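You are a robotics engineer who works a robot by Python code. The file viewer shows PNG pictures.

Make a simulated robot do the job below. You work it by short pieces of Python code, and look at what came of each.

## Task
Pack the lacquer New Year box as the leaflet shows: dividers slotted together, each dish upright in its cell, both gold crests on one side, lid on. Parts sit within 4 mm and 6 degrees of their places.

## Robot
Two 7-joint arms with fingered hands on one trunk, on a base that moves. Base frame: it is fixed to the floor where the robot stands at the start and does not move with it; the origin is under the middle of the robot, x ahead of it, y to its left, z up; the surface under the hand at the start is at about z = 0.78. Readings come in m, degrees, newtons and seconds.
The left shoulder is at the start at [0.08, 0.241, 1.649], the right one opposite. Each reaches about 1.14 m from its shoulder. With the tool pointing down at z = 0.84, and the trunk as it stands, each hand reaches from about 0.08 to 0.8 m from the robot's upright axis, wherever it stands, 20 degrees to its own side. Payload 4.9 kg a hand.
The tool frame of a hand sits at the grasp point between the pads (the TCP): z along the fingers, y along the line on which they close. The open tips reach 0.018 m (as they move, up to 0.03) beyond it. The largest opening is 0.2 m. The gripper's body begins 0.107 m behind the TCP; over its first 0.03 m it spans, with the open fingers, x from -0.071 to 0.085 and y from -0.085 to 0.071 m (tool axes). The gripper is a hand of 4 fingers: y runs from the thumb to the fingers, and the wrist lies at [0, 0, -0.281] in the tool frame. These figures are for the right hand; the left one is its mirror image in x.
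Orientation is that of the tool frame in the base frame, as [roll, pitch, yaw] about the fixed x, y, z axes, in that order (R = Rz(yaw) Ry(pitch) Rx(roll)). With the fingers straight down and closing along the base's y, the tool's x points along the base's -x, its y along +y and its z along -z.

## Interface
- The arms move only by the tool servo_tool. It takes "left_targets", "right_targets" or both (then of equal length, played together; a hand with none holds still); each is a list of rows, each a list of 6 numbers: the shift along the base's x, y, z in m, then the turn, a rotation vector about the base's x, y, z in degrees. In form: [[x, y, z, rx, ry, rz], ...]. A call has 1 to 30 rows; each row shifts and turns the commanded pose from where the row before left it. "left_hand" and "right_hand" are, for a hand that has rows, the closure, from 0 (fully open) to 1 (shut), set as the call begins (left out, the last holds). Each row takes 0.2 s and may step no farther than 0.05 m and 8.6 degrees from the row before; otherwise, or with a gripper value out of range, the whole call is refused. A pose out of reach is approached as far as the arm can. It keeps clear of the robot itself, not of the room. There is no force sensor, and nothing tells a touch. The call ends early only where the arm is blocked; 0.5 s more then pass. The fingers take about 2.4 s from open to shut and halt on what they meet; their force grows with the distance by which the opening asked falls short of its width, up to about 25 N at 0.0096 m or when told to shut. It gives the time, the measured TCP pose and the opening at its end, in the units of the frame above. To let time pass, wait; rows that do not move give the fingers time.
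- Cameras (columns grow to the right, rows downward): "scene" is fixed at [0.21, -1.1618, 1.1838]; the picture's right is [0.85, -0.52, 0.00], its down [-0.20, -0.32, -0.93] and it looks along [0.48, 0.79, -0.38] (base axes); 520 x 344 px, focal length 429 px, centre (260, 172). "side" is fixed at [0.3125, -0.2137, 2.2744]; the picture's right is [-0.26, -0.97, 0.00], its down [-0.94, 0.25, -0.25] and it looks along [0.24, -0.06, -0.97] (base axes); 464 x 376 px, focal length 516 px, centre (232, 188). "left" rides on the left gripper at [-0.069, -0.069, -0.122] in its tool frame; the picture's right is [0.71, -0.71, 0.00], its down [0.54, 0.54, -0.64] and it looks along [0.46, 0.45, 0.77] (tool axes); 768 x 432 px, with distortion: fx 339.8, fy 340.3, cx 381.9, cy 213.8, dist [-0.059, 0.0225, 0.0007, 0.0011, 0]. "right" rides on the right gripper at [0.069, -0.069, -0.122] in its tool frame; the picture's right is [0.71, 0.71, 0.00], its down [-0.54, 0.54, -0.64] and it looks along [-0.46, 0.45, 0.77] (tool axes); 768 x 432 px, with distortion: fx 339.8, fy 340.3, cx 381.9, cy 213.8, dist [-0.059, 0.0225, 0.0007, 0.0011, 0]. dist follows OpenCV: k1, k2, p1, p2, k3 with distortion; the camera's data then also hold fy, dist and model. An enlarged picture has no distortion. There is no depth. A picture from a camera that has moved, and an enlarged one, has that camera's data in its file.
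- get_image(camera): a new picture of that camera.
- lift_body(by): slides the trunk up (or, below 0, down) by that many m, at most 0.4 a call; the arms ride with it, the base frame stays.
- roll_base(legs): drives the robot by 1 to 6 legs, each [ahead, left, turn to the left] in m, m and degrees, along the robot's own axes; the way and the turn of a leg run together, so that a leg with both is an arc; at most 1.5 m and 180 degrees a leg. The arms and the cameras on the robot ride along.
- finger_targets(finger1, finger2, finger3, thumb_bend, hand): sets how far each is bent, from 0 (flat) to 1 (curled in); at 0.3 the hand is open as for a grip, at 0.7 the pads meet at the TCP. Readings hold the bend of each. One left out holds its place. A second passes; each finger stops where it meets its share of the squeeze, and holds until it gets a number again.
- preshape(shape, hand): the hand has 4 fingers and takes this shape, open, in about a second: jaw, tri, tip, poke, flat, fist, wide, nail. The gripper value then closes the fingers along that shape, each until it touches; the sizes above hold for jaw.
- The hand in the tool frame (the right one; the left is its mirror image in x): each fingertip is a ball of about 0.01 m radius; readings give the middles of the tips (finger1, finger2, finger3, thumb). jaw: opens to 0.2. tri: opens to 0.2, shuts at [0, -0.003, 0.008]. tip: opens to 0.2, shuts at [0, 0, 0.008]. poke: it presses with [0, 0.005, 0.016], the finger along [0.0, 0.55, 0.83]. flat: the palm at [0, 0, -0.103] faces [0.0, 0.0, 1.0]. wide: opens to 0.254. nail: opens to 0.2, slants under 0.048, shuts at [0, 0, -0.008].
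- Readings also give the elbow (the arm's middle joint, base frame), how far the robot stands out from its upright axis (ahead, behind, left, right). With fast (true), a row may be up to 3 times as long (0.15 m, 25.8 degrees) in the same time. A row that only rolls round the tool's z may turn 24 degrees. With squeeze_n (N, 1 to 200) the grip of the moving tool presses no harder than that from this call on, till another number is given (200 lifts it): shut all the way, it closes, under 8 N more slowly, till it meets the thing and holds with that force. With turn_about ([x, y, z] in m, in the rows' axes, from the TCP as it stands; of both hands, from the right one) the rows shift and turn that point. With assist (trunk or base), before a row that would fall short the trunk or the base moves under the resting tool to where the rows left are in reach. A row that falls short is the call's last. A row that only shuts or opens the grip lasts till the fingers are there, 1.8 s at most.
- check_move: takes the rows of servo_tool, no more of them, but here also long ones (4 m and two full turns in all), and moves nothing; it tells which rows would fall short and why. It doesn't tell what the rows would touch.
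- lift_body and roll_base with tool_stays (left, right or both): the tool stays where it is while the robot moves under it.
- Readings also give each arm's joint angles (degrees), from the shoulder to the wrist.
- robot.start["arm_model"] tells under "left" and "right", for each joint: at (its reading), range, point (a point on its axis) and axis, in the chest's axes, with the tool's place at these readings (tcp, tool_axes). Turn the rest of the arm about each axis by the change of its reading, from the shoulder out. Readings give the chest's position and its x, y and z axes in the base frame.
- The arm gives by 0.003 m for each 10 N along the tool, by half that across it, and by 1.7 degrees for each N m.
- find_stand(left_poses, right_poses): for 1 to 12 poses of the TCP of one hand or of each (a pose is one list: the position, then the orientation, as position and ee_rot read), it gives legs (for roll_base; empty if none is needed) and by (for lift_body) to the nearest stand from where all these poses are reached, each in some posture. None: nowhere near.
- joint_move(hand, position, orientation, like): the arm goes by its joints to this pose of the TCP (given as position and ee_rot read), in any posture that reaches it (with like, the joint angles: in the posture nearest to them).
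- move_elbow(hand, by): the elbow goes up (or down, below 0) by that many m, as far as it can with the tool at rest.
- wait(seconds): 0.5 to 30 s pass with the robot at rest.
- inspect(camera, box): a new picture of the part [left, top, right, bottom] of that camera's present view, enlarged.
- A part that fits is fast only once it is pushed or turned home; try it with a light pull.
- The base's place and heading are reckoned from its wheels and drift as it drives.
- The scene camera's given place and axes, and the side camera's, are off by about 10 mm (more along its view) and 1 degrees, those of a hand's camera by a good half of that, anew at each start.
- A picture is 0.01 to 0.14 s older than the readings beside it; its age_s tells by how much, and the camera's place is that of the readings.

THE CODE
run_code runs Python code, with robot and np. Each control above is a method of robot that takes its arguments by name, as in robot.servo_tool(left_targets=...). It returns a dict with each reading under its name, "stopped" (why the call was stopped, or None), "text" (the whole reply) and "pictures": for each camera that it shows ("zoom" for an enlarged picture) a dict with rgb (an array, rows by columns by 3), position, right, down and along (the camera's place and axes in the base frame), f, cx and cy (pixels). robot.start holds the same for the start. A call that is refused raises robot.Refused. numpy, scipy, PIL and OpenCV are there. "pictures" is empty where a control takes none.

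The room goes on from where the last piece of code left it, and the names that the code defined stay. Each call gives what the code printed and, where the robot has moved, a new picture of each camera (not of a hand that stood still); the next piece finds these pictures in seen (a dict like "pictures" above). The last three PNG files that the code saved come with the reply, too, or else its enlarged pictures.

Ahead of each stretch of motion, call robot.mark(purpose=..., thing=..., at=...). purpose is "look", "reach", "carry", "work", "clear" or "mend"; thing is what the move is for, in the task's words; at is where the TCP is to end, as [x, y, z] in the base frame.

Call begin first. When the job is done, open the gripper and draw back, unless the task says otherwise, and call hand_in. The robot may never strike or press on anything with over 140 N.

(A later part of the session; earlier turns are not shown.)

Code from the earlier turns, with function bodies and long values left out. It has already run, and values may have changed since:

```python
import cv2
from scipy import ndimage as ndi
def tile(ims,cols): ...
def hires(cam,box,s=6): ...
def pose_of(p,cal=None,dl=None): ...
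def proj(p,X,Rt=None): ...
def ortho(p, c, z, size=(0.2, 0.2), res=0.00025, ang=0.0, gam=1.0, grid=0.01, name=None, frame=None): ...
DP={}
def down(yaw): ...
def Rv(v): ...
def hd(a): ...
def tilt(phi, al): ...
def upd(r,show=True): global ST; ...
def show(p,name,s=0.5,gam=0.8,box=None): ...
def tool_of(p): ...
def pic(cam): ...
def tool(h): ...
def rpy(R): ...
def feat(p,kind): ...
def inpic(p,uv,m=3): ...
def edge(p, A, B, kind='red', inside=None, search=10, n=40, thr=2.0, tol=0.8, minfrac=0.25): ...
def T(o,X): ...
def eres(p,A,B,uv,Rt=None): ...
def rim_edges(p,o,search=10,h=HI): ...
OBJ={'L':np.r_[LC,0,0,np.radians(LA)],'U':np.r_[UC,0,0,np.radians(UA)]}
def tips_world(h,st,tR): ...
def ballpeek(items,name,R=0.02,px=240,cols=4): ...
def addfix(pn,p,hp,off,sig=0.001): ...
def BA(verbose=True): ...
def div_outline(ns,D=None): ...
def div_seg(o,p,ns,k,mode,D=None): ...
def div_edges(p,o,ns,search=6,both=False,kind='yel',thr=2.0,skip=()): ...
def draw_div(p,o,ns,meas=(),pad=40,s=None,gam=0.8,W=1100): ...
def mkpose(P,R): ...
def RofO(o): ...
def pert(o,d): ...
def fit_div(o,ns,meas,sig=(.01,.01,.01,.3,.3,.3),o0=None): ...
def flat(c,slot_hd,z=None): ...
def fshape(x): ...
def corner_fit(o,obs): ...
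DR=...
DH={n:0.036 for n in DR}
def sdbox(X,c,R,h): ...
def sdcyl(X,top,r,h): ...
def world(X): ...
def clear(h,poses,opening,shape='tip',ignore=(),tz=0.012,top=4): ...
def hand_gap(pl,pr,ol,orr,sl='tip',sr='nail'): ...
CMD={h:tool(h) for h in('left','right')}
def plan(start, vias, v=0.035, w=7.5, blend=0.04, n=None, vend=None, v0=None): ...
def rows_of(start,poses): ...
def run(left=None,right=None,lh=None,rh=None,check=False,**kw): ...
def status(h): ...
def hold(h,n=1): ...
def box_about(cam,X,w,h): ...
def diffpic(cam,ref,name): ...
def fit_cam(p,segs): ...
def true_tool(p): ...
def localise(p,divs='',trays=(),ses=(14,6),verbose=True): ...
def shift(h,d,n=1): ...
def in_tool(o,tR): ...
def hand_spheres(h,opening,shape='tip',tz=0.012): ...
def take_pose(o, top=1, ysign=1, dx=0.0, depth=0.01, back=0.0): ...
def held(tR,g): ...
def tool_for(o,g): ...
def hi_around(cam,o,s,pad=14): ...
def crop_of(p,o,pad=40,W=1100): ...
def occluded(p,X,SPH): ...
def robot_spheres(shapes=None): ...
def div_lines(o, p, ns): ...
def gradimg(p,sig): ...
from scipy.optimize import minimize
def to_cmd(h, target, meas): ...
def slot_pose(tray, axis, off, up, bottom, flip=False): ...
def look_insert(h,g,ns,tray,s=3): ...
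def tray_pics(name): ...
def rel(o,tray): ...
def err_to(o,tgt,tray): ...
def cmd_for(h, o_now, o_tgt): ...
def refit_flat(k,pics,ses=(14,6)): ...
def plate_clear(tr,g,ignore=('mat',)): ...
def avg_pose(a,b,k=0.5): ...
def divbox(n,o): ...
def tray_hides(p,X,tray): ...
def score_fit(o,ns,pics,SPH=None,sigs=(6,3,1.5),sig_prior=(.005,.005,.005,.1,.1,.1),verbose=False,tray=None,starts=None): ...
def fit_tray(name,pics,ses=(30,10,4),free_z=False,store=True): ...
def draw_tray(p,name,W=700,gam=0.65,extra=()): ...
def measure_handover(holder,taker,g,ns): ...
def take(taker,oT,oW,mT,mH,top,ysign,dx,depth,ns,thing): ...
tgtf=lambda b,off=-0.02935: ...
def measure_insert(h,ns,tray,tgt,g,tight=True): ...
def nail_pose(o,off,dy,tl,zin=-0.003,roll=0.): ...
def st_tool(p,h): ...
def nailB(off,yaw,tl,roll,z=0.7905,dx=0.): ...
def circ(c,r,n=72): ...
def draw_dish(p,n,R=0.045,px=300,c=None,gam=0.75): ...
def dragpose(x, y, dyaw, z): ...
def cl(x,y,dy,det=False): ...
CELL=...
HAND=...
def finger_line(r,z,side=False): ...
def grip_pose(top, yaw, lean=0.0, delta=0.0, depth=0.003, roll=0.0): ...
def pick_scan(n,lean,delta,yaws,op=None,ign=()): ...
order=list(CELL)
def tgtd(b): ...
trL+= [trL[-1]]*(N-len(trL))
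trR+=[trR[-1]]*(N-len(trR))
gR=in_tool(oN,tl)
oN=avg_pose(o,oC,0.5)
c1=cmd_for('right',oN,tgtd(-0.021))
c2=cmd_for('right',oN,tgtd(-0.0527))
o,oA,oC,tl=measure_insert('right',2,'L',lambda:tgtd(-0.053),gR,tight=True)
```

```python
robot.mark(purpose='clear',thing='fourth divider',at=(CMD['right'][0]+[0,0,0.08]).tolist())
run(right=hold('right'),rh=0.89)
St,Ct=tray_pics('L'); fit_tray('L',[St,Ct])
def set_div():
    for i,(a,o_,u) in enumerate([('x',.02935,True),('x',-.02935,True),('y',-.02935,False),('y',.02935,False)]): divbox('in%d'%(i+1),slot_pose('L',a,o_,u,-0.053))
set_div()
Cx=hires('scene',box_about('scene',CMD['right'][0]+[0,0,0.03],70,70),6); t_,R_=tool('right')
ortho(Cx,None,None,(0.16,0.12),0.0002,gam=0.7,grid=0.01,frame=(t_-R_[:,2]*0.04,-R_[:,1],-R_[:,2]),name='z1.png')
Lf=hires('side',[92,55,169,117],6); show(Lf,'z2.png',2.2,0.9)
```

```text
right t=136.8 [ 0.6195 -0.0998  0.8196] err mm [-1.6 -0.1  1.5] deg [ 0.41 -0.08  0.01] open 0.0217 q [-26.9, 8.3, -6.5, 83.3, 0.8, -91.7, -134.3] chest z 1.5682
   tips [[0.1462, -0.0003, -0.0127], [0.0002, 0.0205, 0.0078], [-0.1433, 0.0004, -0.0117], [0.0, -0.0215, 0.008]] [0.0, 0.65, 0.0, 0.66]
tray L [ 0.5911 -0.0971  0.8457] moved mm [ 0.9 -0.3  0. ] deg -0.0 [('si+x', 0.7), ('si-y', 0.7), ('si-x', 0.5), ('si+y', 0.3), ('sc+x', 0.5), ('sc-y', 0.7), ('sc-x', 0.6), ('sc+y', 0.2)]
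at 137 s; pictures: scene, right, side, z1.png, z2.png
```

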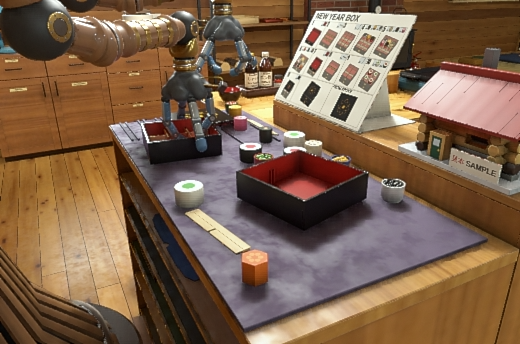

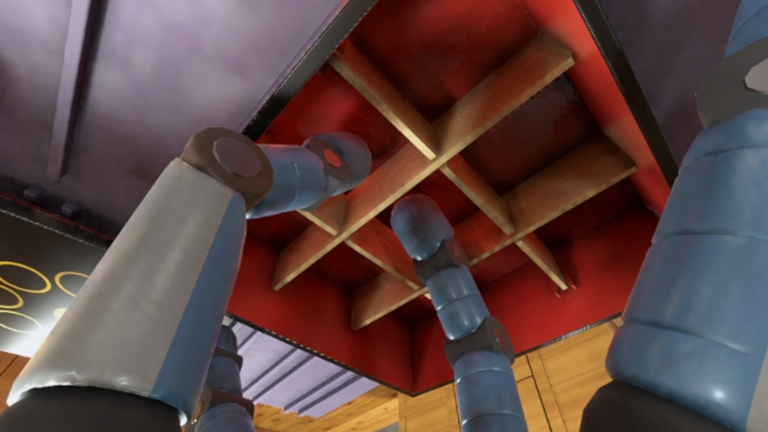

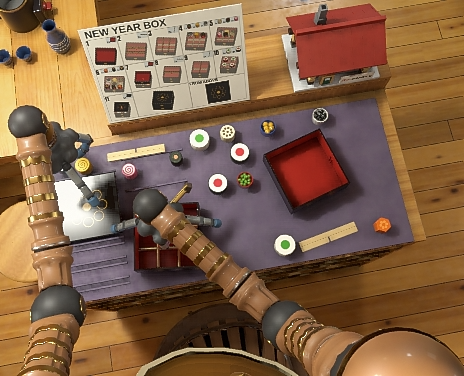

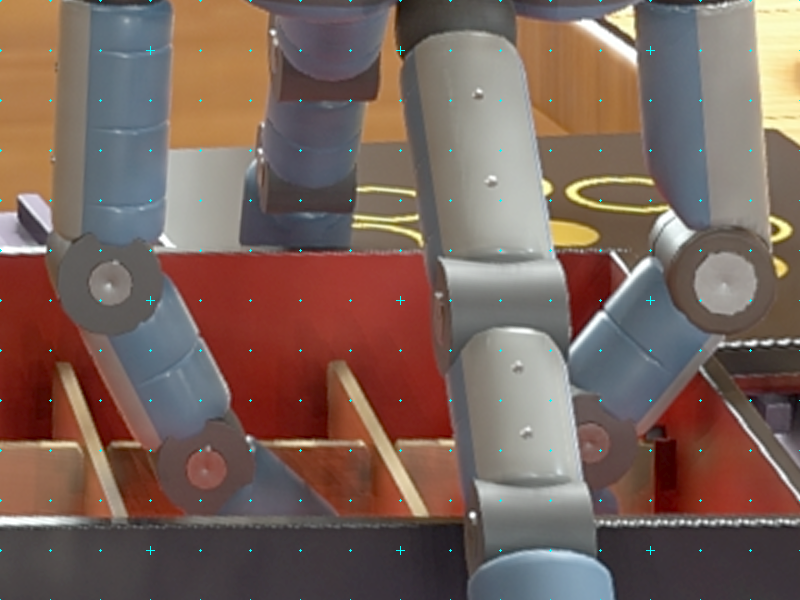

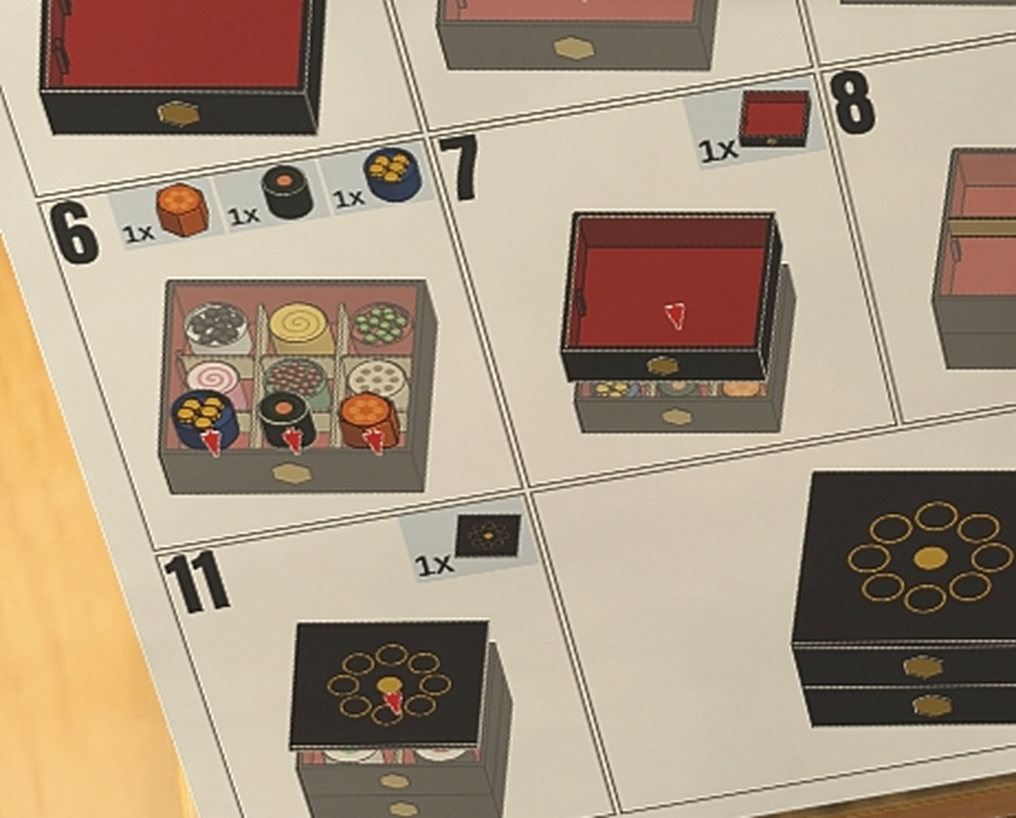

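```python
def finger_line(r,z,side=False):
    if side: return [(0.055,-0.107,.0135),(0.055+(r-.055)*.52,-0.107+(z+.107)*.48,.0145),(0.055+(r-.055)*.84,-0.107+(z+.107)*.8,.0125),(r,z,.0115)]
    rm=np.interp(r,[.01,.021,.033,.11],[.054,.0614,.068,.094]); k=np.interp(r,[.01,.021,.033,.11],[.019,.0177,.015,-.003]); dz=np.sqrt(.027**2-k*k)
    return [(0.057,-0.107,.0135),(rm,z-0.055,.013),(r+k,z-dz,.012),(r,z,.0102)]
def hand_spheres(h,opening,shape='tip',tz=0.008,m=8):
    S=[]; lab=[]
    for i,dv in enumerate([(1,0),(0,1),(-1,0),(0,-1)]):
        r=opening/2+0.01
        if i%2==0 and shape in('tip','nail'): ln=finger_line(.142,-.010,True)
        elif i%2==0 and shape in('tipin','nailin'): ln=[(.055,-.107,.0135),(.095,-.058,.0145),(.114,-.020,.0125),(.118,0.005,.0115)]
        elif shape[:4]=='nail' and opening<0.05: ln=[(.057,-.107,.0135),(r+.049,-.049,.012),(r+.025,-.015,.012),(r+.001,-.008,.0105)]
        else: ln=finger_line(r,tz)
        ln=np.array(ln)
        for a,b in zip(ln[:-1],ln[1:]):
            for s in np.linspace(0,1,m):
                r,z,rad=a+(b-a)*s; S.append([dv[0]*r,dv[1]*r,z,rad]); lab.append('f%d'%i)
        S.append([dv[0]*.05,dv[1]*.05,-.125,.022]); lab.append('palm')
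    sx=1 if h=='right' else -1
    S+=[[0,0,-.15,.047],[sx*.074,-.074,-.13,.018],[0,0,-.21,.04],[0,0,-.281,.05]]; lab+=['palm','cam','wrist','wrist']
    return np.array(S),lab
def clear(h,poses,opening,shape='tip',ignore=(),tz=0.008,top=4):
    S,lab=hand_spheres(h,opening,shape,tz); X=np.vstack([S[:,:3]@R.T+p for p,R in poses]); rad=np.tile(S[:,3],len(poses)); out=[]
    for n,v in world(X).items():
        if n in ignore: continue
        v=v-rad; j=v.argmin(); out.append((n,round(float(v[j])*1000,1),lab[j%len(S)],int(j//len(S))))
    return sorted(out,key=lambda a:a[1])[:top]
PITCH=0.059
def cell_top(n,off=(0,0),drop=0.):
    i,j=CELL[n]; return T(OBJ['L'],np.array([i*PITCH+off[0],j*PITCH+off[1],-0.053+DH[n]+drop]))[0]
DP0={k:v.copy() for k,v in DP.items()}
def with_placed(n):
    for k in DP0: DP[k]=DP0[k].copy()
    for k in order[:order.index(n)]: DP[k]=cell_top(k)
def min_drop(n,yaw,lean,delta,roll=0.,off=(0,0),shape='tip',margin=0.001,extra=0.004,depth=0.003):
    h=HAND[n]; r=np.sqrt((DR[n]+0.01)**2-delta**2)-0.01; S,lab=hand_spheres(h,2*r+extra,shape); S=S[S[:,2]>-0.06]
    ds=np.arange(0,0.034,0.001); dep=depth+abs(np.sin(np.radians(roll)))*(r+0.01)
    P=grip_pose(cell_top(n,off),yaw,lean,delta,dep,roll); X0=S[:,:3]@P[1].T+P[0]
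    X=(X0[None]+np.c_[0*ds,0*ds,ds][:,None]).reshape(-1,3); d=world(X); d.pop(n)
    v=np.min([a.reshape(len(ds),-1)-S[:,3] for a in d.values()],0).min(1)
    bad=np.nonzero(v<margin)[0]; return 0. if not len(bad) else ds[min(bad[-1]+1,len(ds)-1)]
yL=np.degrees(OBJ['L'][5])
for n in order:
    with_placed(n); i,j=CELL[n]
    if i and j:
        inw=np.degrees(np.arctan2(-j,-i))+yL; off=(-i*0.001,-j*0.001)
        print(n,'yaw',round(inw-90),[(int(dl*1000),ln,int(1000*min_drop(n,inw-90,ln,dl,off=off)),int(1000*min_drop(n,inw-90,ln,dl,off=off,shape='tipin'))) for dl in(0,0.006,0.008,0.010,0.012) for ln in(0,3)])
    else:
        res=[(int(1000*min_drop(n,yL+a,ln,0)),int(1000*min_drop(n,yL+a,ln,0,shape='tipin')),a,ln) for a in range(-90,90,10) for ln in(-4,0,4)]
        print(n,sorted(res)[:8]); print('     curled',sorted(res,key=lambda r:r[1])[:6])
with_placed('peas')
```

```text
peas yaw -57 [(0, 0, 30, 30), (0, 3, 30, 30), (6, 0, 26, 26), (6, 3, 26, 26), (8, 0, 23, 23), (8, 3, 23, 23), (10, 0, 19, 19), (10, 3, 20, 20), (12, 0, 16, 16), (12, 3, 17, 17)]
yellow [(12, 12, -20, -4), (12, 12, -20, 0), (12, 12, -20, 4), (12, 12, 20, -4), (12, 12, 20, 0), (12, 12, 20, 4), (14, 14, -10, 0), (14, 14, -10, 4)]
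     curled [(12, 12, -20, -4), (12, 12, -20, 0), (12, 12, -20, 4), (12, 12, 20, -4), (12, 12, 20, 0), (12, 12, 20, 4)]
beans yaw 33 [(0, 0, 30, 30), (0, 3, 30, 30), (6, 0, 26, 26), (6, 3, 26, 26), (8, 0, 23, 23), (8, 3, 23, 23), (10, 0, 19, 19), (10, 3, 20, 20), (12, 0, 16, 16), (12, 3, 17, 17)]
lotus [(12, 12, -70, -4), (12, 12, -70, 0), (12, 12, -70, 4), (12, 12, 70, -4), (12, 13, 70, 0), (12, 21, 70, 4), (14, 14, -90, 0), (14, 14, -90, 4)]
     curled [(12, 12, -70, -4), (12, 12, -70, 0), (12, 12, -70, 4), (12, 12, 70, -4), (12, 13, 70, 0), (24, 14, -90, -4)]
roe [(9, 26, -60, 0), (9, 26, -30, 0), (9, 26, 30, 0), (9, 26, 60, 0), (9, 30, -50, 0), (9, 30, -40, 0), (9, 30, 40, 0), (9, 30, 50, 0)]
     curled [(12, 12, -70, -4), (12, 12, -70, 0), (12, 12, -70, 4), (12, 12, -20, -4), (12, 12, -20, 0), (12, 12, -20, 4)]
pink [(11, 11, -70, -4), (11, 11, 70, -4), (11, 11, 70, 0), (11, 11, 70, 4), (11, 13, -70, 0), (11, 21, -70, 4), (13, 13, -80, -4), (13, 13, -80, 0)]
     curled [(11, 11, -70, -4), (11, 11, 70, -4), (11, 11, 70, 0), (11, 11, 70, 4), (13, 13, -80, -4), (13, 13, -80, 0)]
carrot yaw -147 [(0, 0, 30, 30), (0, 3, 30, 30), (6, 0, 23, 23), (6, 3, 23, 23), (8, 0, 20, 20), (8, 3, 21, 21), (10, 0, 17, 17), (10, 3, 18, 18), (12, 0, 14, 14), (12, 3, 15, 15)]
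kelp [(5, 5, -20, -4), (5, 5, 20, -4), (5, 9, -20, 0), (5, 9, 20, 0), (5, 17, -20, 4), (5, 17, 20, 4), (6, 6, -10, -4), (6, 6, 10, -4)]
     curled [(5, 5, -20, -4), (5, 5, 20, -4), (6, 6, -10, -4), (6, 6, 10, -4), (7, 7, 0, -4), (5, 9, -20, 0)]
chest yaw -237 [(0, 0, 30, 30), (0, 3, 30, 30), (6, 0, 26, 26), (6, 3, 26, 26), (8, 0, 23, 23), (8, 3, 23, 23), (10, 0, 19, 19), (10, 3, 20, 20), (12, 0, 16, 16), (12, 3, 17, 17)]
at 137 s; pictures: none, as the robot has not moved
```

```python
def fit_dish(n,pics,c0=None,SPH=None,sigs=(5,2.5,1.3),prior=(.004,.004,.0005),r=None,R0=None,tiltfree=False,verbose=True):
    c0=DP[n].copy() if c0 is None else np.array(c0,float); r=r or DR[n]; R0=np.eye(3) if R0 is None else R0
    a=np.linspace(0,2*np.pi,90,endpoint=False); U=np.c_[np.cos(a),np.sin(a),0*a]
    vis=[]
    for p in pics:
        X=c0+r*U@R0.T; ok=inpic(p,proj(p,X),8)
        if SPH is not None: ok&=~occluded(p,X,SPH)
        vis.append(ok)
    def pose(d): return c0+d[:3]*1e-3,(Rv([d[3],d[4],0])@R0 if tiltfree else R0)
    d=np.zeros(5)
    for sg in sigs:
        G=[]
        for p in pics:
            k='_g%.1f'%sg
            if k not in p:
                A=cv2.GaussianBlur(np.sqrt(p['rgb'].astype(np.float32)/255)*255,(0,0),sg); p[k]=(cv2.Sobel(A,cv2.CV_32F,1,0)/8,cv2.Sobel(A,cv2.CV_32F,0,1)/8)
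            G.append(p[k])
        def f(d):
            c,R=pose(d); s=0
            for p,ok,(gx,gy) in zip(pics,vis,G):
                if ok.sum()<5: continue
                uv=proj(p,c+r*U@R.T); t=np.roll(uv,-1,0)-np.roll(uv,1,0); nn=np.c_[t[:,1],-t[:,0]]/np.linalg.norm(t,axis=1)[:,None]
                q=[uv[ok,1]-.5,uv[ok,0]-.5]
                g=np.stack([ndi.map_coordinates(gx[...,k],q,order=1)*nn[ok,0]+ndi.map_coordinates(gy[...,k],q,order=1)*nn[ok,1] for k in range(3)],1)
                s+=np.sqrt(np.linalg.norm(g,axis=1)*sg+1).sum()
            return -s+0.5*((d[:3]*1e-3/np.array(prior))**2).sum()+0.5*((d[3:]/(6. if tiltfree else .1))**2).sum()
        d=minimize(f,d,method='Powell',options=dict(xtol=0.02,ftol=1e-5)).x
    c,R=pose(d)
    if verbose: print(n,'fit',c.round(4),'moved',d.round(1),'vis',[int(v.sum()) for v in vis])
    return (c,R) if tiltfree else c
for y in range(100,175,5):
    P=grip_pose(DP['peas'],y,0,-0.010); path=[(P[0]+[0,0,z],P[1]) for z in(0,0.01,0.02,0.04,0.07)]
    print(y,clear('right',path,0.054,'tip',ignore=('peas',),top=2),clear('right',path[1:],0.043,'tipin',ignore=('peas',),top=1))
Sx=hires('side',[205,110,345,200],6); Cx=hires('scene',[225,125,410,215],6); SPH=robot_spheres()
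for n in('peas','R1','R2','G2','lotus','chest','beans'):
    pics=[Sx]+([Cx] if n in('R1','G2','lotus','beans','peas') else [])
    c=fit_dish(n,pics,sigs=(3,1.5)); 
```

```text
100 [('R1', 0.3, 'f1', 0), ('lotus', 3.5, 'f2', 0)] [('lotus', 4.9, 'f2', 0)]
105 [('R1', 1.2, 'f1', 0), ('lotus', 6.7, 'f2', 0)] [('R1', 10.2, 'f1', 0)]
110 [('R1', 2.8, 'f1', 0), ('U', 9.4, 'f3', 0)] [('R1', 11.0, 'f1', 0)]
115 [('R1', 4.9, 'f1', 0), ('G2', 7.6, 'f2', 0)] [('R1', 12.1, 'f1', 0)]
120 [('G2', 5.2, 'f2', 0), ('R1', 7.4, 'f1', 0)] [('R1', 13.7, 'f1', 0)]
125 [('G2', 5.8, 'f2', 0), ('R1', 10.4, 'f1', 0)] [('R1', 15.5, 'f1', 0)]
130 [('U', 1.7, 'f0', 0), ('G2', 9.9, 'f2', 0)] [('U', 13.5, 'f0', 0)]
135 [('U', -8.1, 'f0', 0), ('R2', 14.2, 'f3', 0)] [('U', 5.5, 'f0', 0)]
140 [('U', -13.9, 'f0', 0), ('R2', 11.5, 'f3', 0)] [('U', -2.0, 'f0', 0)]
145 [('U', -9.6, 'f0', 0), ('R2', 9.2, 'f3', 0)] [('U', -9.0, 'f0', 0)]
150 [('U', -3.4, 'f0', 0), ('R2', 7.5, 'f3', 0)] [('U', -14.3, 'f0', 0)]
155 [('U', 1.9, 'f0', 0), ('R2', 6.4, 'f3', 0)] [('U', -9.8, 'f0', 0)]
160 [('R2', 5.8, 'f3', 0), ('U', 5.9, 'f0', 0)] [('U', -4.8, 'f0', 0)]
165 [('R2', 5.8, 'f3', 0), ('U', 9.3, 'f0', 0)] [('U', -0.6, 'f0', 0)]
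170 [('R2', 6.4, 'f3', 0), ('U', 12.2, 'f0', 0)] [('U', 2.8, 'f0', 0)]
peas fit [ 0.6966 -0.3559  0.8239] moved [ 0.5 -0.3 -0.1  0.   0. ] vis [90, 90]
R1 fit [ 0.7089 -0.2763  0.8238] moved [ 0.4 -0.3 -0.2 -0.   0. ] vis [90, 90]
R2 fit [ 0.7826 -0.3626  0.8232] moved [-0.8  0.9 -0.8 -0.  -0. ] vis [90]
G2 fit [ 0.8561 -0.2587  0.8242] moved [ 0.2 -0.5  0.2 -0.  -0. ] vis [21, 90]
lotus fit [ 0.8537 -0.3451  0.8241] moved [-0.2  0.5  0.1 -0.   0. ] vis [90, 90]
chest fit [ 0.8345 -0.4661  0.8237] moved [-2.7  0.7 -0.3  0.   0. ] vis [90]
beans fit [ 0.8314 -0.63    0.824 ] moved [ 1.  -0.2  0.  -0.   0. ] vis [62, 90]
at 137 s; pictures: 1318_zoom.png, 1319_zoom.png, 1320_zoom.png
```

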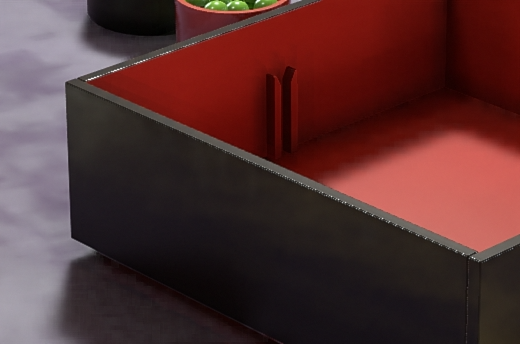

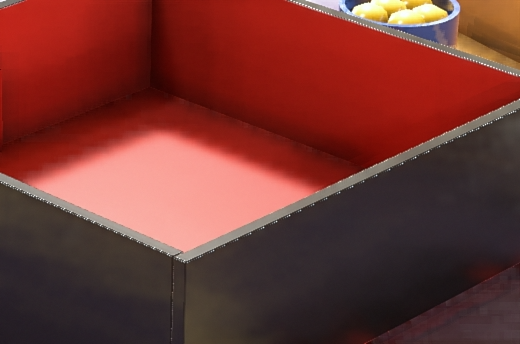

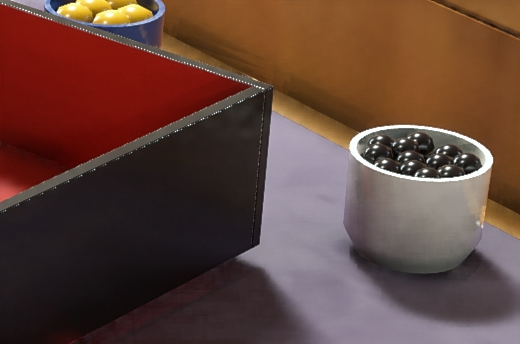

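```python
DP['peas']=DP0['peas']=np.array([0.6966,-0.3559,0.824]); DP['R2']=DP0['R2']=np.array([0.7830,-0.3630,0.824]); DP['beans']=DP0['beans']=np.array([0.8312,-0.63,0.824])
GP=grip_pose(DP['peas'],122,0,-0.010)
p0,R0c=CMD['right']
tr=plan(CMD['right'],[(p0+[0,0,0.08],R0c),(GP[0]+[0,0,0.075],GP[1]),(GP[0]+[0,0,0.035],GP[1])],v=0.045,w=8,blend=0.025)
print(len(tr),clear('right',tr[1:],0.022,'tip'),min(hand_gap(CMD['left'],a,0.042,0.022,'nail','tip')[0] for a in tr))
robot.mark(purpose='reach',thing='peas',at=GP[0].tolist())
run(right=tr)
upd(robot.preshape(shape='tip',hand='left'))
def hand_pic(h,X,rad=0.05,s=3):
    p=pic(h); q=dict(p); q['dist']=None; uv=proj(q,X)[0]; Rc,t=pose_of(p); k=int(rad/((X-t)@Rc[:,2])*340*1.15)
    b=[int(max(0,uv[0]-k)),int(max(0,uv[1]-k)),int(min(768,uv[0]+k)),int(min(432,uv[1]+k))]; return hires(h,b,s)
P=hires('right',[60,0,768,400],2); SPH=robot_spheres()
tl=localise(P,trays=['U'],ses=(14,6)); print((tl[0]-CMD['right'][0])*1000)
c=fit_dish('peas',[P],SPH=SPH)
tile([draw_dish(P,'peas',c=c,px=500),draw_dish(P,'R1',px=500)],2).save('z1.png')
St,Ct=tray_pics('L'); fit_tray('L',[St,Ct]); set_div(); draw_tray(St,'L').save('z2.png')
```

```text
12 [('L', 15.7, 'f3', 0), ('in4', 19.1, 'f1', 0), ('peas', 21.8, 'f1', 10), ('in1', 22.6, 'f3', 0)] 52.4
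right t=139.7 [ 0.7056 -0.3517  0.8662] err mm [ 0.5 -1.1  2.2] deg [ 0.11 -0.01 -0.07] open 0.0219 q [-9.4, 8.4, 7.3, 89.6, -1.0, -97.6, -119.8] chest z 1.5688
   tips [[0.1462, -0.0003, -0.0127], [0.0002, 0.0205, 0.0078], [-0.1459, -0.0002, -0.0131], [0.0, -0.0215, 0.008]] [0.0, 0.65, 0.0, 0.65]
code36:14: RuntimeWarning: Mean of empty slice.
  if verbose: print('dl',(s.x[:3]*1000).round(1),np.degrees(s.x[3:]).round(2),'n',len(segs),'res',np.abs(s.fun[:-6]).mean().round(2),np.abs(s.fun[:-6]).max().round(1))
numpy/_core/_methods.py:144: RuntimeWarning: invalid value encountered in scalar divide
  ret = ret.dtype.type(ret / rcount)
Traceback (most recent call last):
  File "code134", line 13, in <module>
    tl=localise(P,trays=['U'],ses=(14,6)); print((tl[0]-CMD['right'][0])*1000)
  File "code36", line 14, in localise
    if verbose: print('dl',(s.x[:3]*1000).round(1),np.degrees(s.x[3:]).round(2),'n',len(segs),'res',np.abs(s.fun[:-6]).mean().round(2),np.abs(s.fun[:-6]).max().round(1))
                                                                                                                                       ~~~~~~~~~~~~~~~~~~~~~~^^
ValueError: zero-size array to reduction operation maximum which has no identity
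at 141 s; pictures: scene, right, left, side, 1329_zoom.png, 1330_zoom.png, 1331_zoom.png
```

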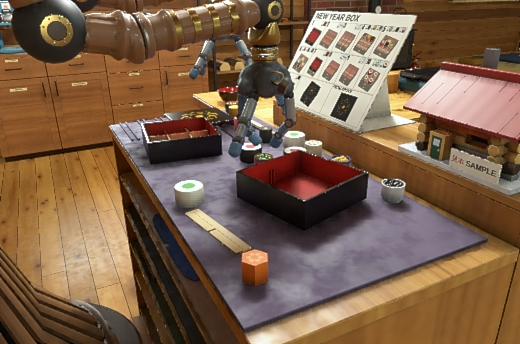

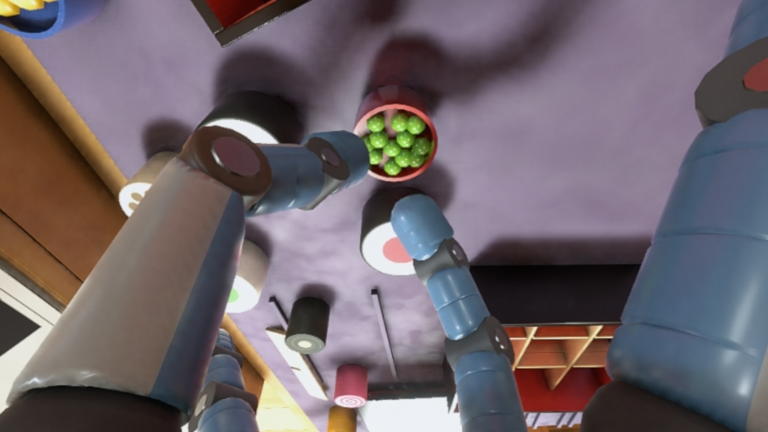

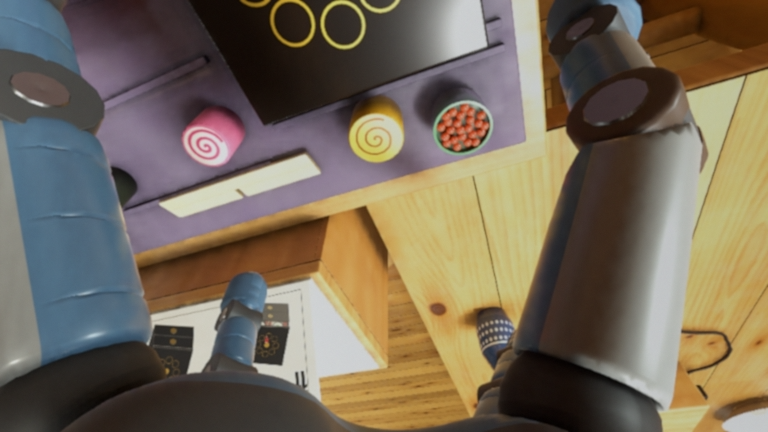

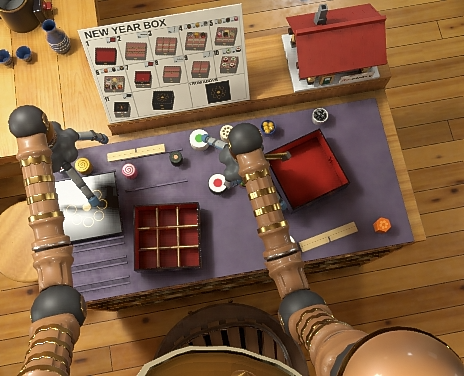

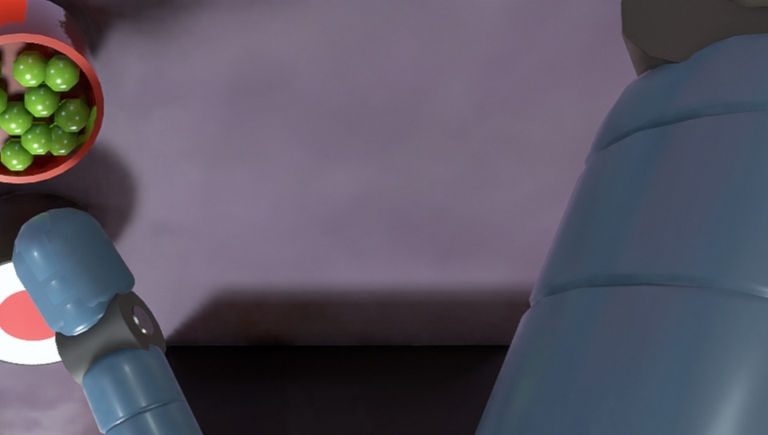

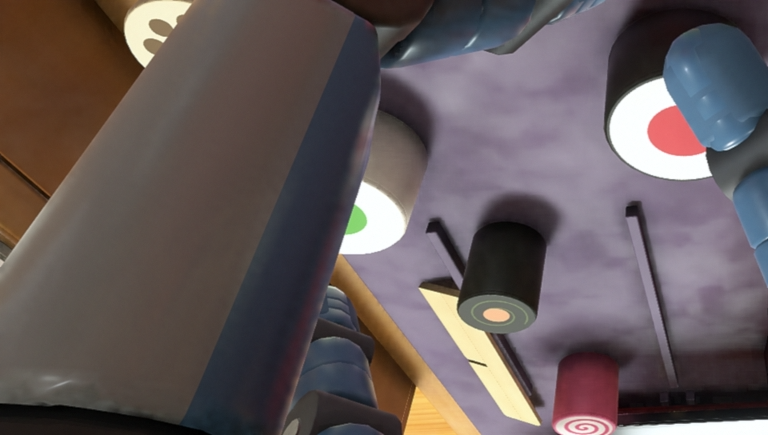

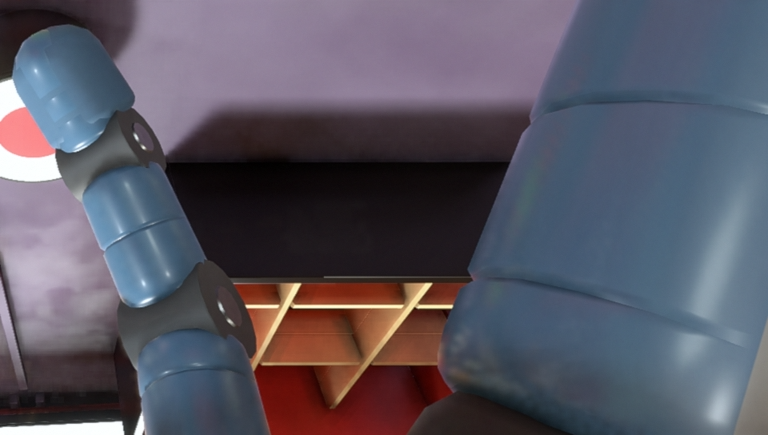

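```python
def hand_pic(h,X,rad=0.05,s=3):
    p=pic(h); q=dict(p); q['dist']=None; uv=proj(q,X)[0]; Rc,t=pose_of(p); k=int(rad/((X-t)@Rc[:,2])*340*1.15)
    b=[int(max(0,uv[0]-k)),int(max(0,uv[1]-k)),int(min(768,uv[0]+k)),int(min(432,uv[1]+k))]; return hires(h,b,s)
P=hand_pic('right',DP['peas'],0.045,4); SPH=robot_spheres(); tl=tool_of(P); print((tl[0]-CMD['right'][0])*1000)
for pr in(.0005,.003):
    c=fit_dish('peas',[P],SPH=SPH,prior=(.004,.004,pr)); print((c-tl[0])@tl[1])
tile([draw_dish(P,'peas',c=c,px=600,R=0.04)],1).save('z1.png')
St,Ct=tray_pics('L'); fit_tray('L',[St,Ct]); set_div(); draw_tray(St,'L').save('z2.png')
```

```text
[ 0.7243 -1.0131  2.3071]
peas fit [ 0.6981 -0.3559  0.8249] moved [ 1.5 -0.   0.9 -0.  -0. ] vis [75]
[0.0089 0.0004 0.0414]
peas fit [ 0.6981 -0.356   0.8249] moved [ 1.5 -0.1  0.9 -0.  -0. ] vis [75]
[0.0089 0.0004 0.0414]
tray L [ 0.5911 -0.0971  0.8457] moved mm [0.02 0.02 0.01] deg -0.01 [('si+x', 0.4), ('si-y', 0.5), ('si-x', 0.5), ('si+y', 0.3), ('sc+x', 0.4), ('sc-y', 0.7), ('sc-x', 0.4), ('sc+y', 0.4)]
at 141 s; pictures: z1.png, z2.png
```

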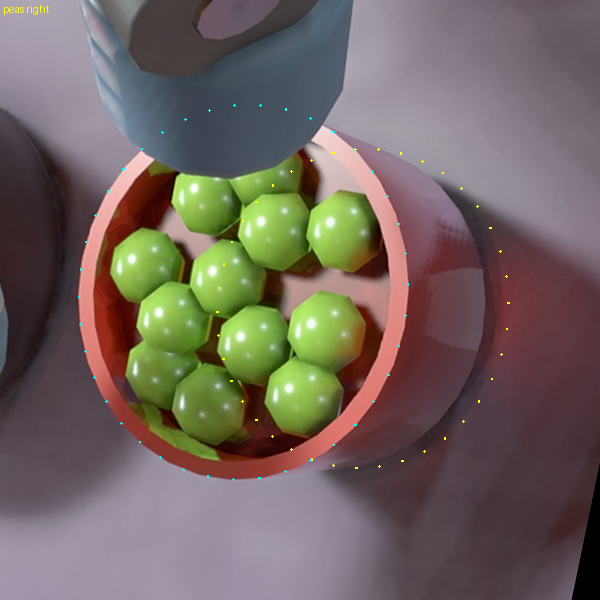

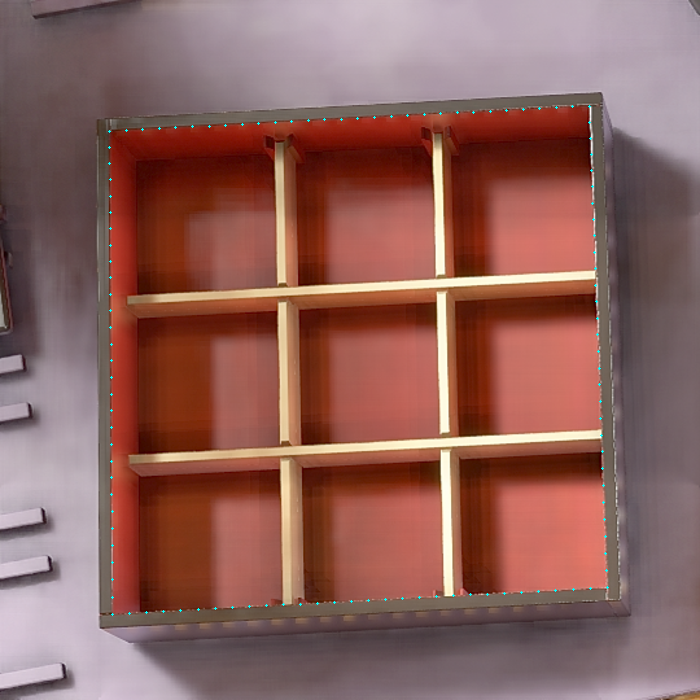

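```python
def to_tool_target(h,ct,want,tl):
    # move so that a point seen at ct (tool frame) comes to lie at want
    p,R=CMD[h]; return p+tl[1]@(np.array(ct)-np.array(want)),R
ct=(c-tl[0])@tl[1]; want=np.array([0.010,0,0.0045])
tg=to_tool_target('right',ct,want,tl)
run(right=plan(CMD['right'],[tg],v=0.014,vend=0.002),rh=0.73)
P=hand_pic('right',DP['peas'],0.06,4); SPH=robot_spheres(); tl=tool_of(P)
c=fit_dish('peas',[P],c0=tl[0]+tl[1]@want,SPH=SPH,prior=(.003,.003,.002)); print((c-tl[0])@tl[1])
draw_dish(P,'peas',c=c,px=600,R=0.055).save('z1.png')
Cx=hires('scene',box_about('scene',CMD['right'][0]+[0,0,0.03],90,80),6); show(Cx,'z2.png',1.7,0.7)
```

```text
right t=142.0 [ 0.7068 -0.3518  0.8306] err mm [ 1.  -2.1  3.4] deg [ 0.05 -0.2  -0.1 ] open 0.0527 q [-9.2, 8.6, 7.1, 84.3, -1.0, -92.5, -119.8] chest z 1.5688
   tips [[0.1462, -0.0003, -0.0127], [-0.0001, 0.0359, 0.0078], [-0.1459, -0.0002, -0.0131], [0.0004, -0.037, 0.0075]] [0.0, 0.59, 0.0, 0.59]
peas fit [ 0.6984 -0.3569  0.8262] moved [ 0.   0.1  0.1 -0.  -0. ] vis [90]
[0.0099 0.0001 0.0044]
at 142 s; pictures: scene, right, left, side, z1.png, z2.png
```

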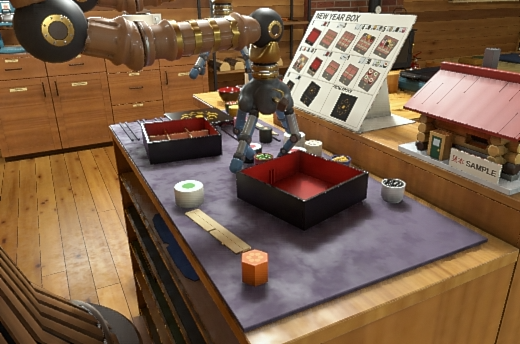

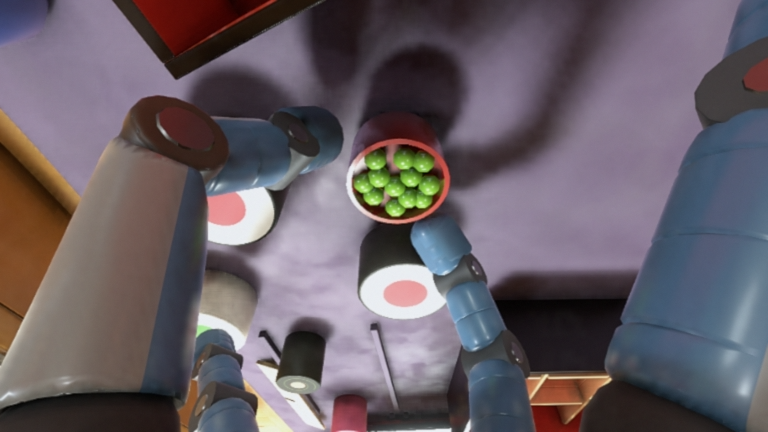

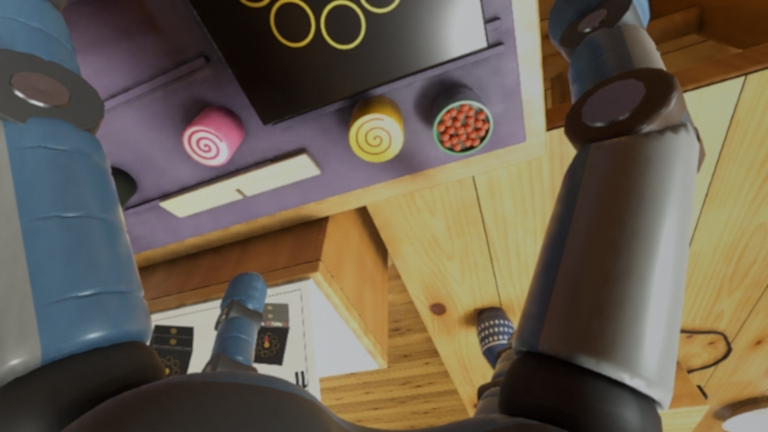

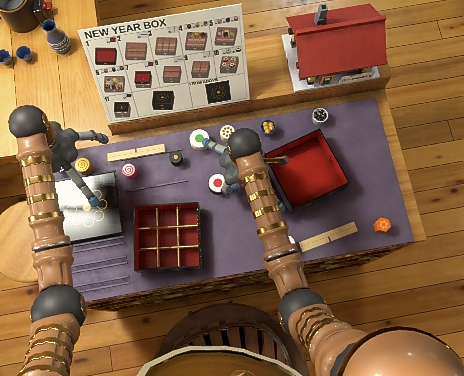

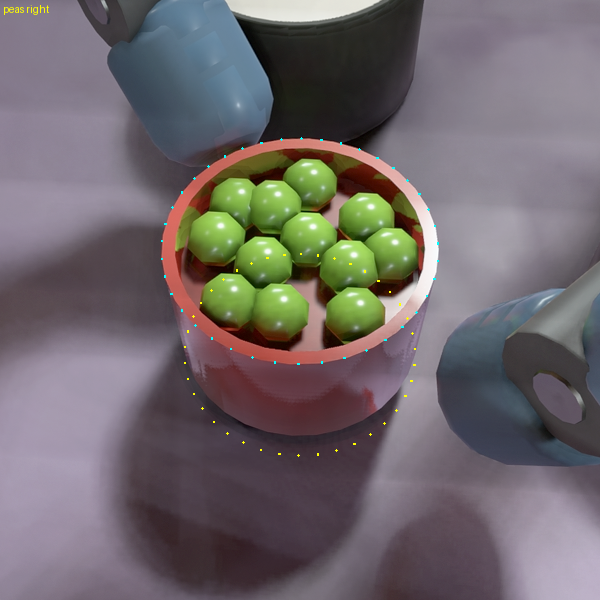

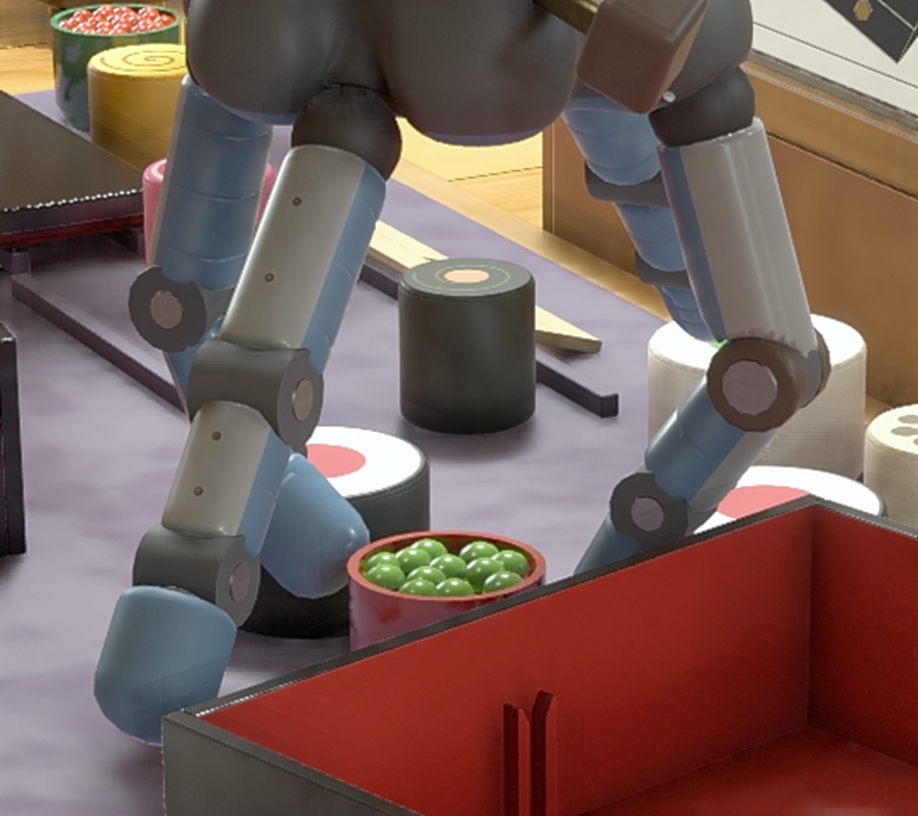

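```python
t_=tl[0]+DP['peas']-c; R_=tl[1]
ortho(Cx,None,None,(0.18,0.12),0.0002,gam=0.7,grid=0.01,frame=(t_-R_[:,2]*0.04,-R_[:,1],-R_[:,2]),name='z3.png')
run(right=hold('right'),rh=0.85,squeeze_n=20)
robot.mark(purpose='carry',thing='peas',at=grip_pose(cell_top('peas',(0.001,0.001),0.019),123,0,-0.010)[0].tolist())
p0,R0c=CMD['right']; run(right=[(p0+[0,0,z],R0c) for z in(0.005,0.012)])
P=hand_pic('right',DP['peas']+[0,0,0.012],0.06,4); SPH=robot_spheres(); tl=tool_of(P)
c,Rc_=fit_dish('peas',[P],c0=tl[0]+tl[1]@want,SPH=SPH,prior=(.003,.003,.002),tiltfree=True); print((c-tl[0])@tl[1],Rc_[:,2])
draw_dish(P,'peas',c=c,px=600,R=0.055).save('z1.png')
Cx=hires('scene',box_about('scene',CMD['right'][0]+[0,0,0.03],90,80),6); show(Cx,'z2.png',1.7,0.7)
```

```text
right t=143.1 [ 0.7068 -0.3518  0.8305] err mm [ 1.  -2.2  3.3] deg [ 0.06 -0.27 -0.11] open 0.0401 q [-9.2, 8.5, 7.1, 84.4, -1.0, -92.4, -119.7] chest z 1.5688
   tips [[0.1319, -0.0001, -0.0018], [0.0003, 0.0265, 0.0065], [-0.1336, 0.0001, -0.0031], [-0.0001, -0.0277, 0.0067]] [0.15, 0.63, 0.13, 0.62]
right t=144.0 [ 0.7058 -0.35    0.8398] err mm [-0.  -0.3  0.6] deg [ 0.11 -0.22 -0.07] open 0.0401 q [-9.2, 8.5, 7.0, 86.1, -1.0, -94.1, -119.7] chest z 1.5688
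   tips [[0.1169, 0.0006, 0.0053], [0.0003, 0.0265, 0.0065], [-0.1243, 0.0, 0.0026], [-0.0001, -0.0277, 0.0067]] [0.25, 0.63, 0.2, 0.62]
peas fit [ 0.6986 -0.3468  0.8229] moved [  1.2   8.5 -12.3   2.8  -2.4] vis [84]
[0.0045 0.0065 0.0169] [-0.0413 -0.0482  0.998 ]
at 144 s; pictures: scene, right, side, z3.png, z1.png, z2.png
```

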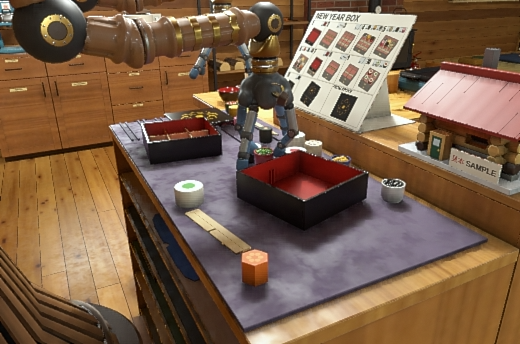

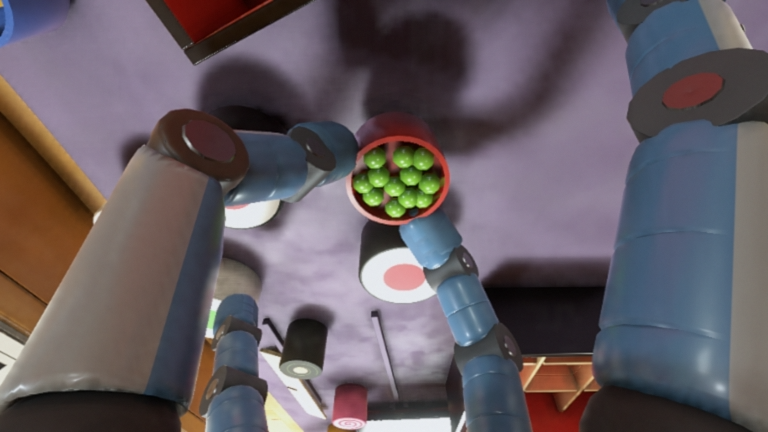

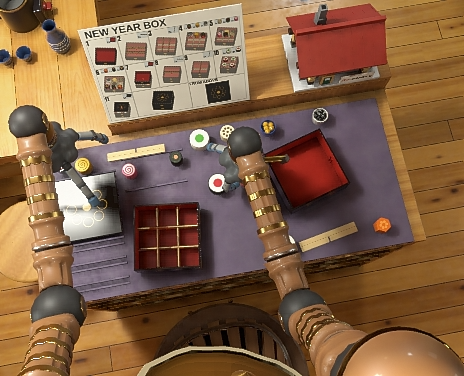

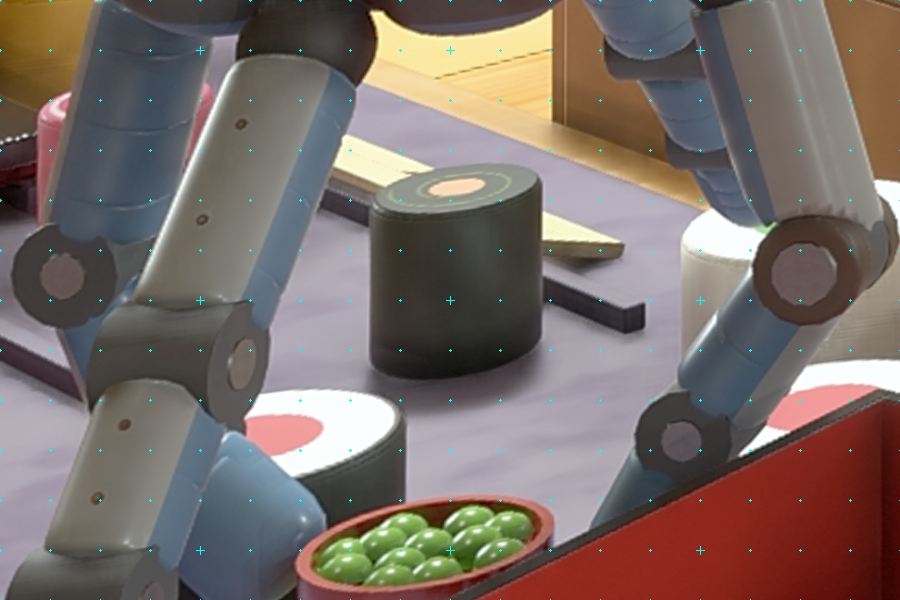

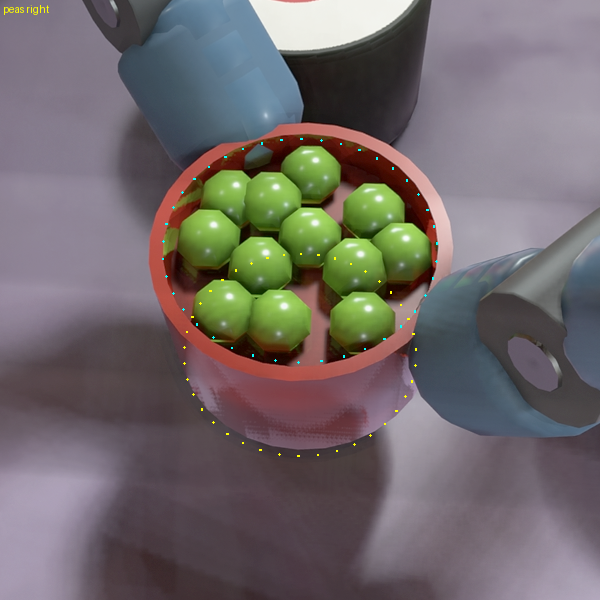

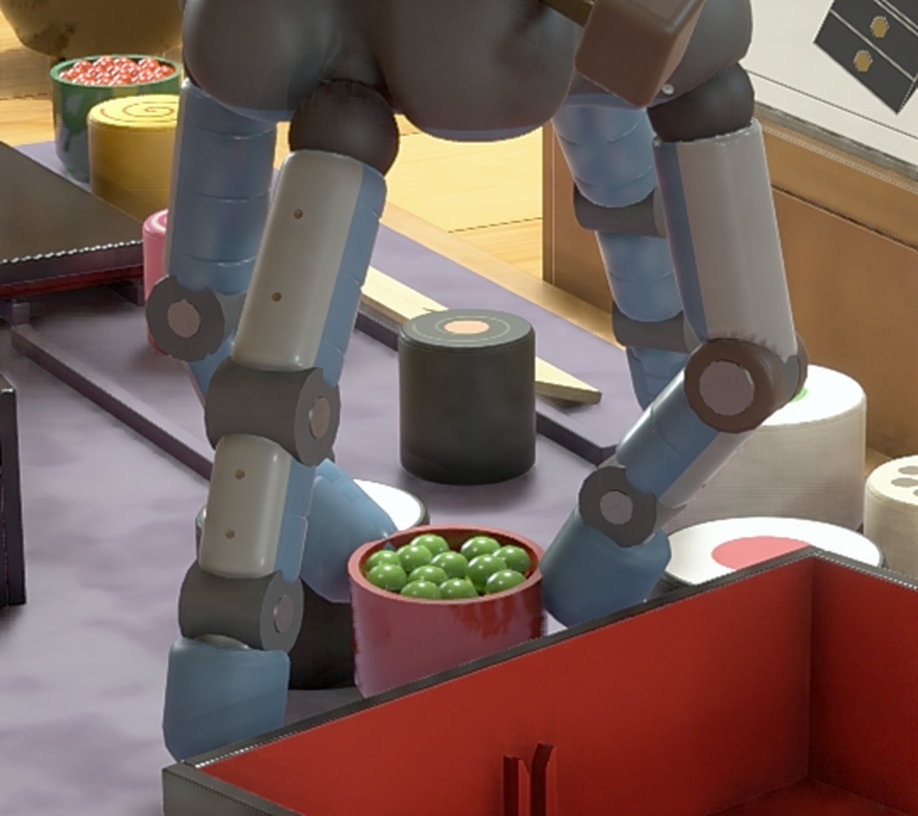

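```python
def finger_line(r,z,side=False):
    if side: return [(0.055,-0.107,.0135),(0.055+(r-.055)*.52,-0.107+(z+.107)*.48,.0145),(0.055+(r-.055)*.84,-0.107+(z+.107)*.8,.0125),(r,z,.012)]
    rm=np.interp(r,[.01,.021,.0365,.11],[.054,.0614,.074,.10]); k=np.interp(r,[.01,.021,.0365,.11],[.019,.0177,.013,-.003]); dz=np.sqrt(.0273**2-k*k)
    return [(0.057,-0.107,.0135),(rm,z-0.056,.013),(r+k,z-dz,.012),(r+k*.35,z-dz*.35,.0125),(r,z,.0108)]
c,Rc_=fit_dish('peas',[P],c0=tl[0]+tl[1]@want,SPH=SPH,prior=(.001,.001,.0007),tiltfree=True,sigs=(2.5,1.3)); ct=(c-tl[0])@tl[1]; print(ct,Rc_[:,2])
draw_dish(P,'peas',c=c,px=500,R=0.05).save('z1.png')
def place_pose(n,ct,yaw,lean=0.,off=(0,0),drop=0.,roll=0.):
    R=tilt(yaw+90,lean)@tilt(yaw,roll)@down(yaw); return cell_top(n,off,drop)-R@ct,R
for dr in(0.014,0.017,0.019,0.021,0.023):
    PP=place_pose('peas',ct,yL+135,0,(0.001,0.001),dr); print(dr,clear('right',[PP],0.047,'tip',ignore=('peas',),top=3),clear('right',[PP],0.035,'tipin',ignore=('peas',),top=2))
```

```text
peas fit [ 0.6969 -0.3515  0.8304] moved [-0.5  3.8 -4.9 -0.6  0.3] vis [84]
[0.0084 0.0035 0.0094] [0.0059 0.0101 0.9999]
0.014 [('L', -3.5, 'f3', 0), ('in2', 10.5, 'f1', 0), ('in3', 10.6, 'f3', 0)] [('L', -0.6, 'f3', 0), ('in3', 10.5, 'f3', 0)]
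0.017 [('L', -1.9, 'f3', 0), ('in2', 13.5, 'f1', 0), ('in3', 13.6, 'f3', 0)] [('L', 1.2, 'f3', 0), ('in3', 13.5, 'f3', 0)]
0.019 [('L', -0.8, 'f3', 0), ('in2', 15.5, 'f1', 0), ('in3', 15.5, 'f3', 0)] [('L', 2.4, 'f3', 0), ('in3', 15.5, 'f3', 0)]
0.021 [('L', 0.3, 'f3', 0), ('in2', 17.5, 'f1', 0), ('in3', 17.5, 'f3', 0)] [('L', 3.6, 'f3', 0), ('in3', 17.5, 'f3', 0)]
0.023 [('L', 1.5, 'f3', 0), ('in2', 19.5, 'f1', 0), ('in3', 19.5, 'f3', 0)] [('L', 4.8, 'f3', 0), ('in3', 19.5, 'f3', 0)]
at 144 s; pictures: z1.png
```

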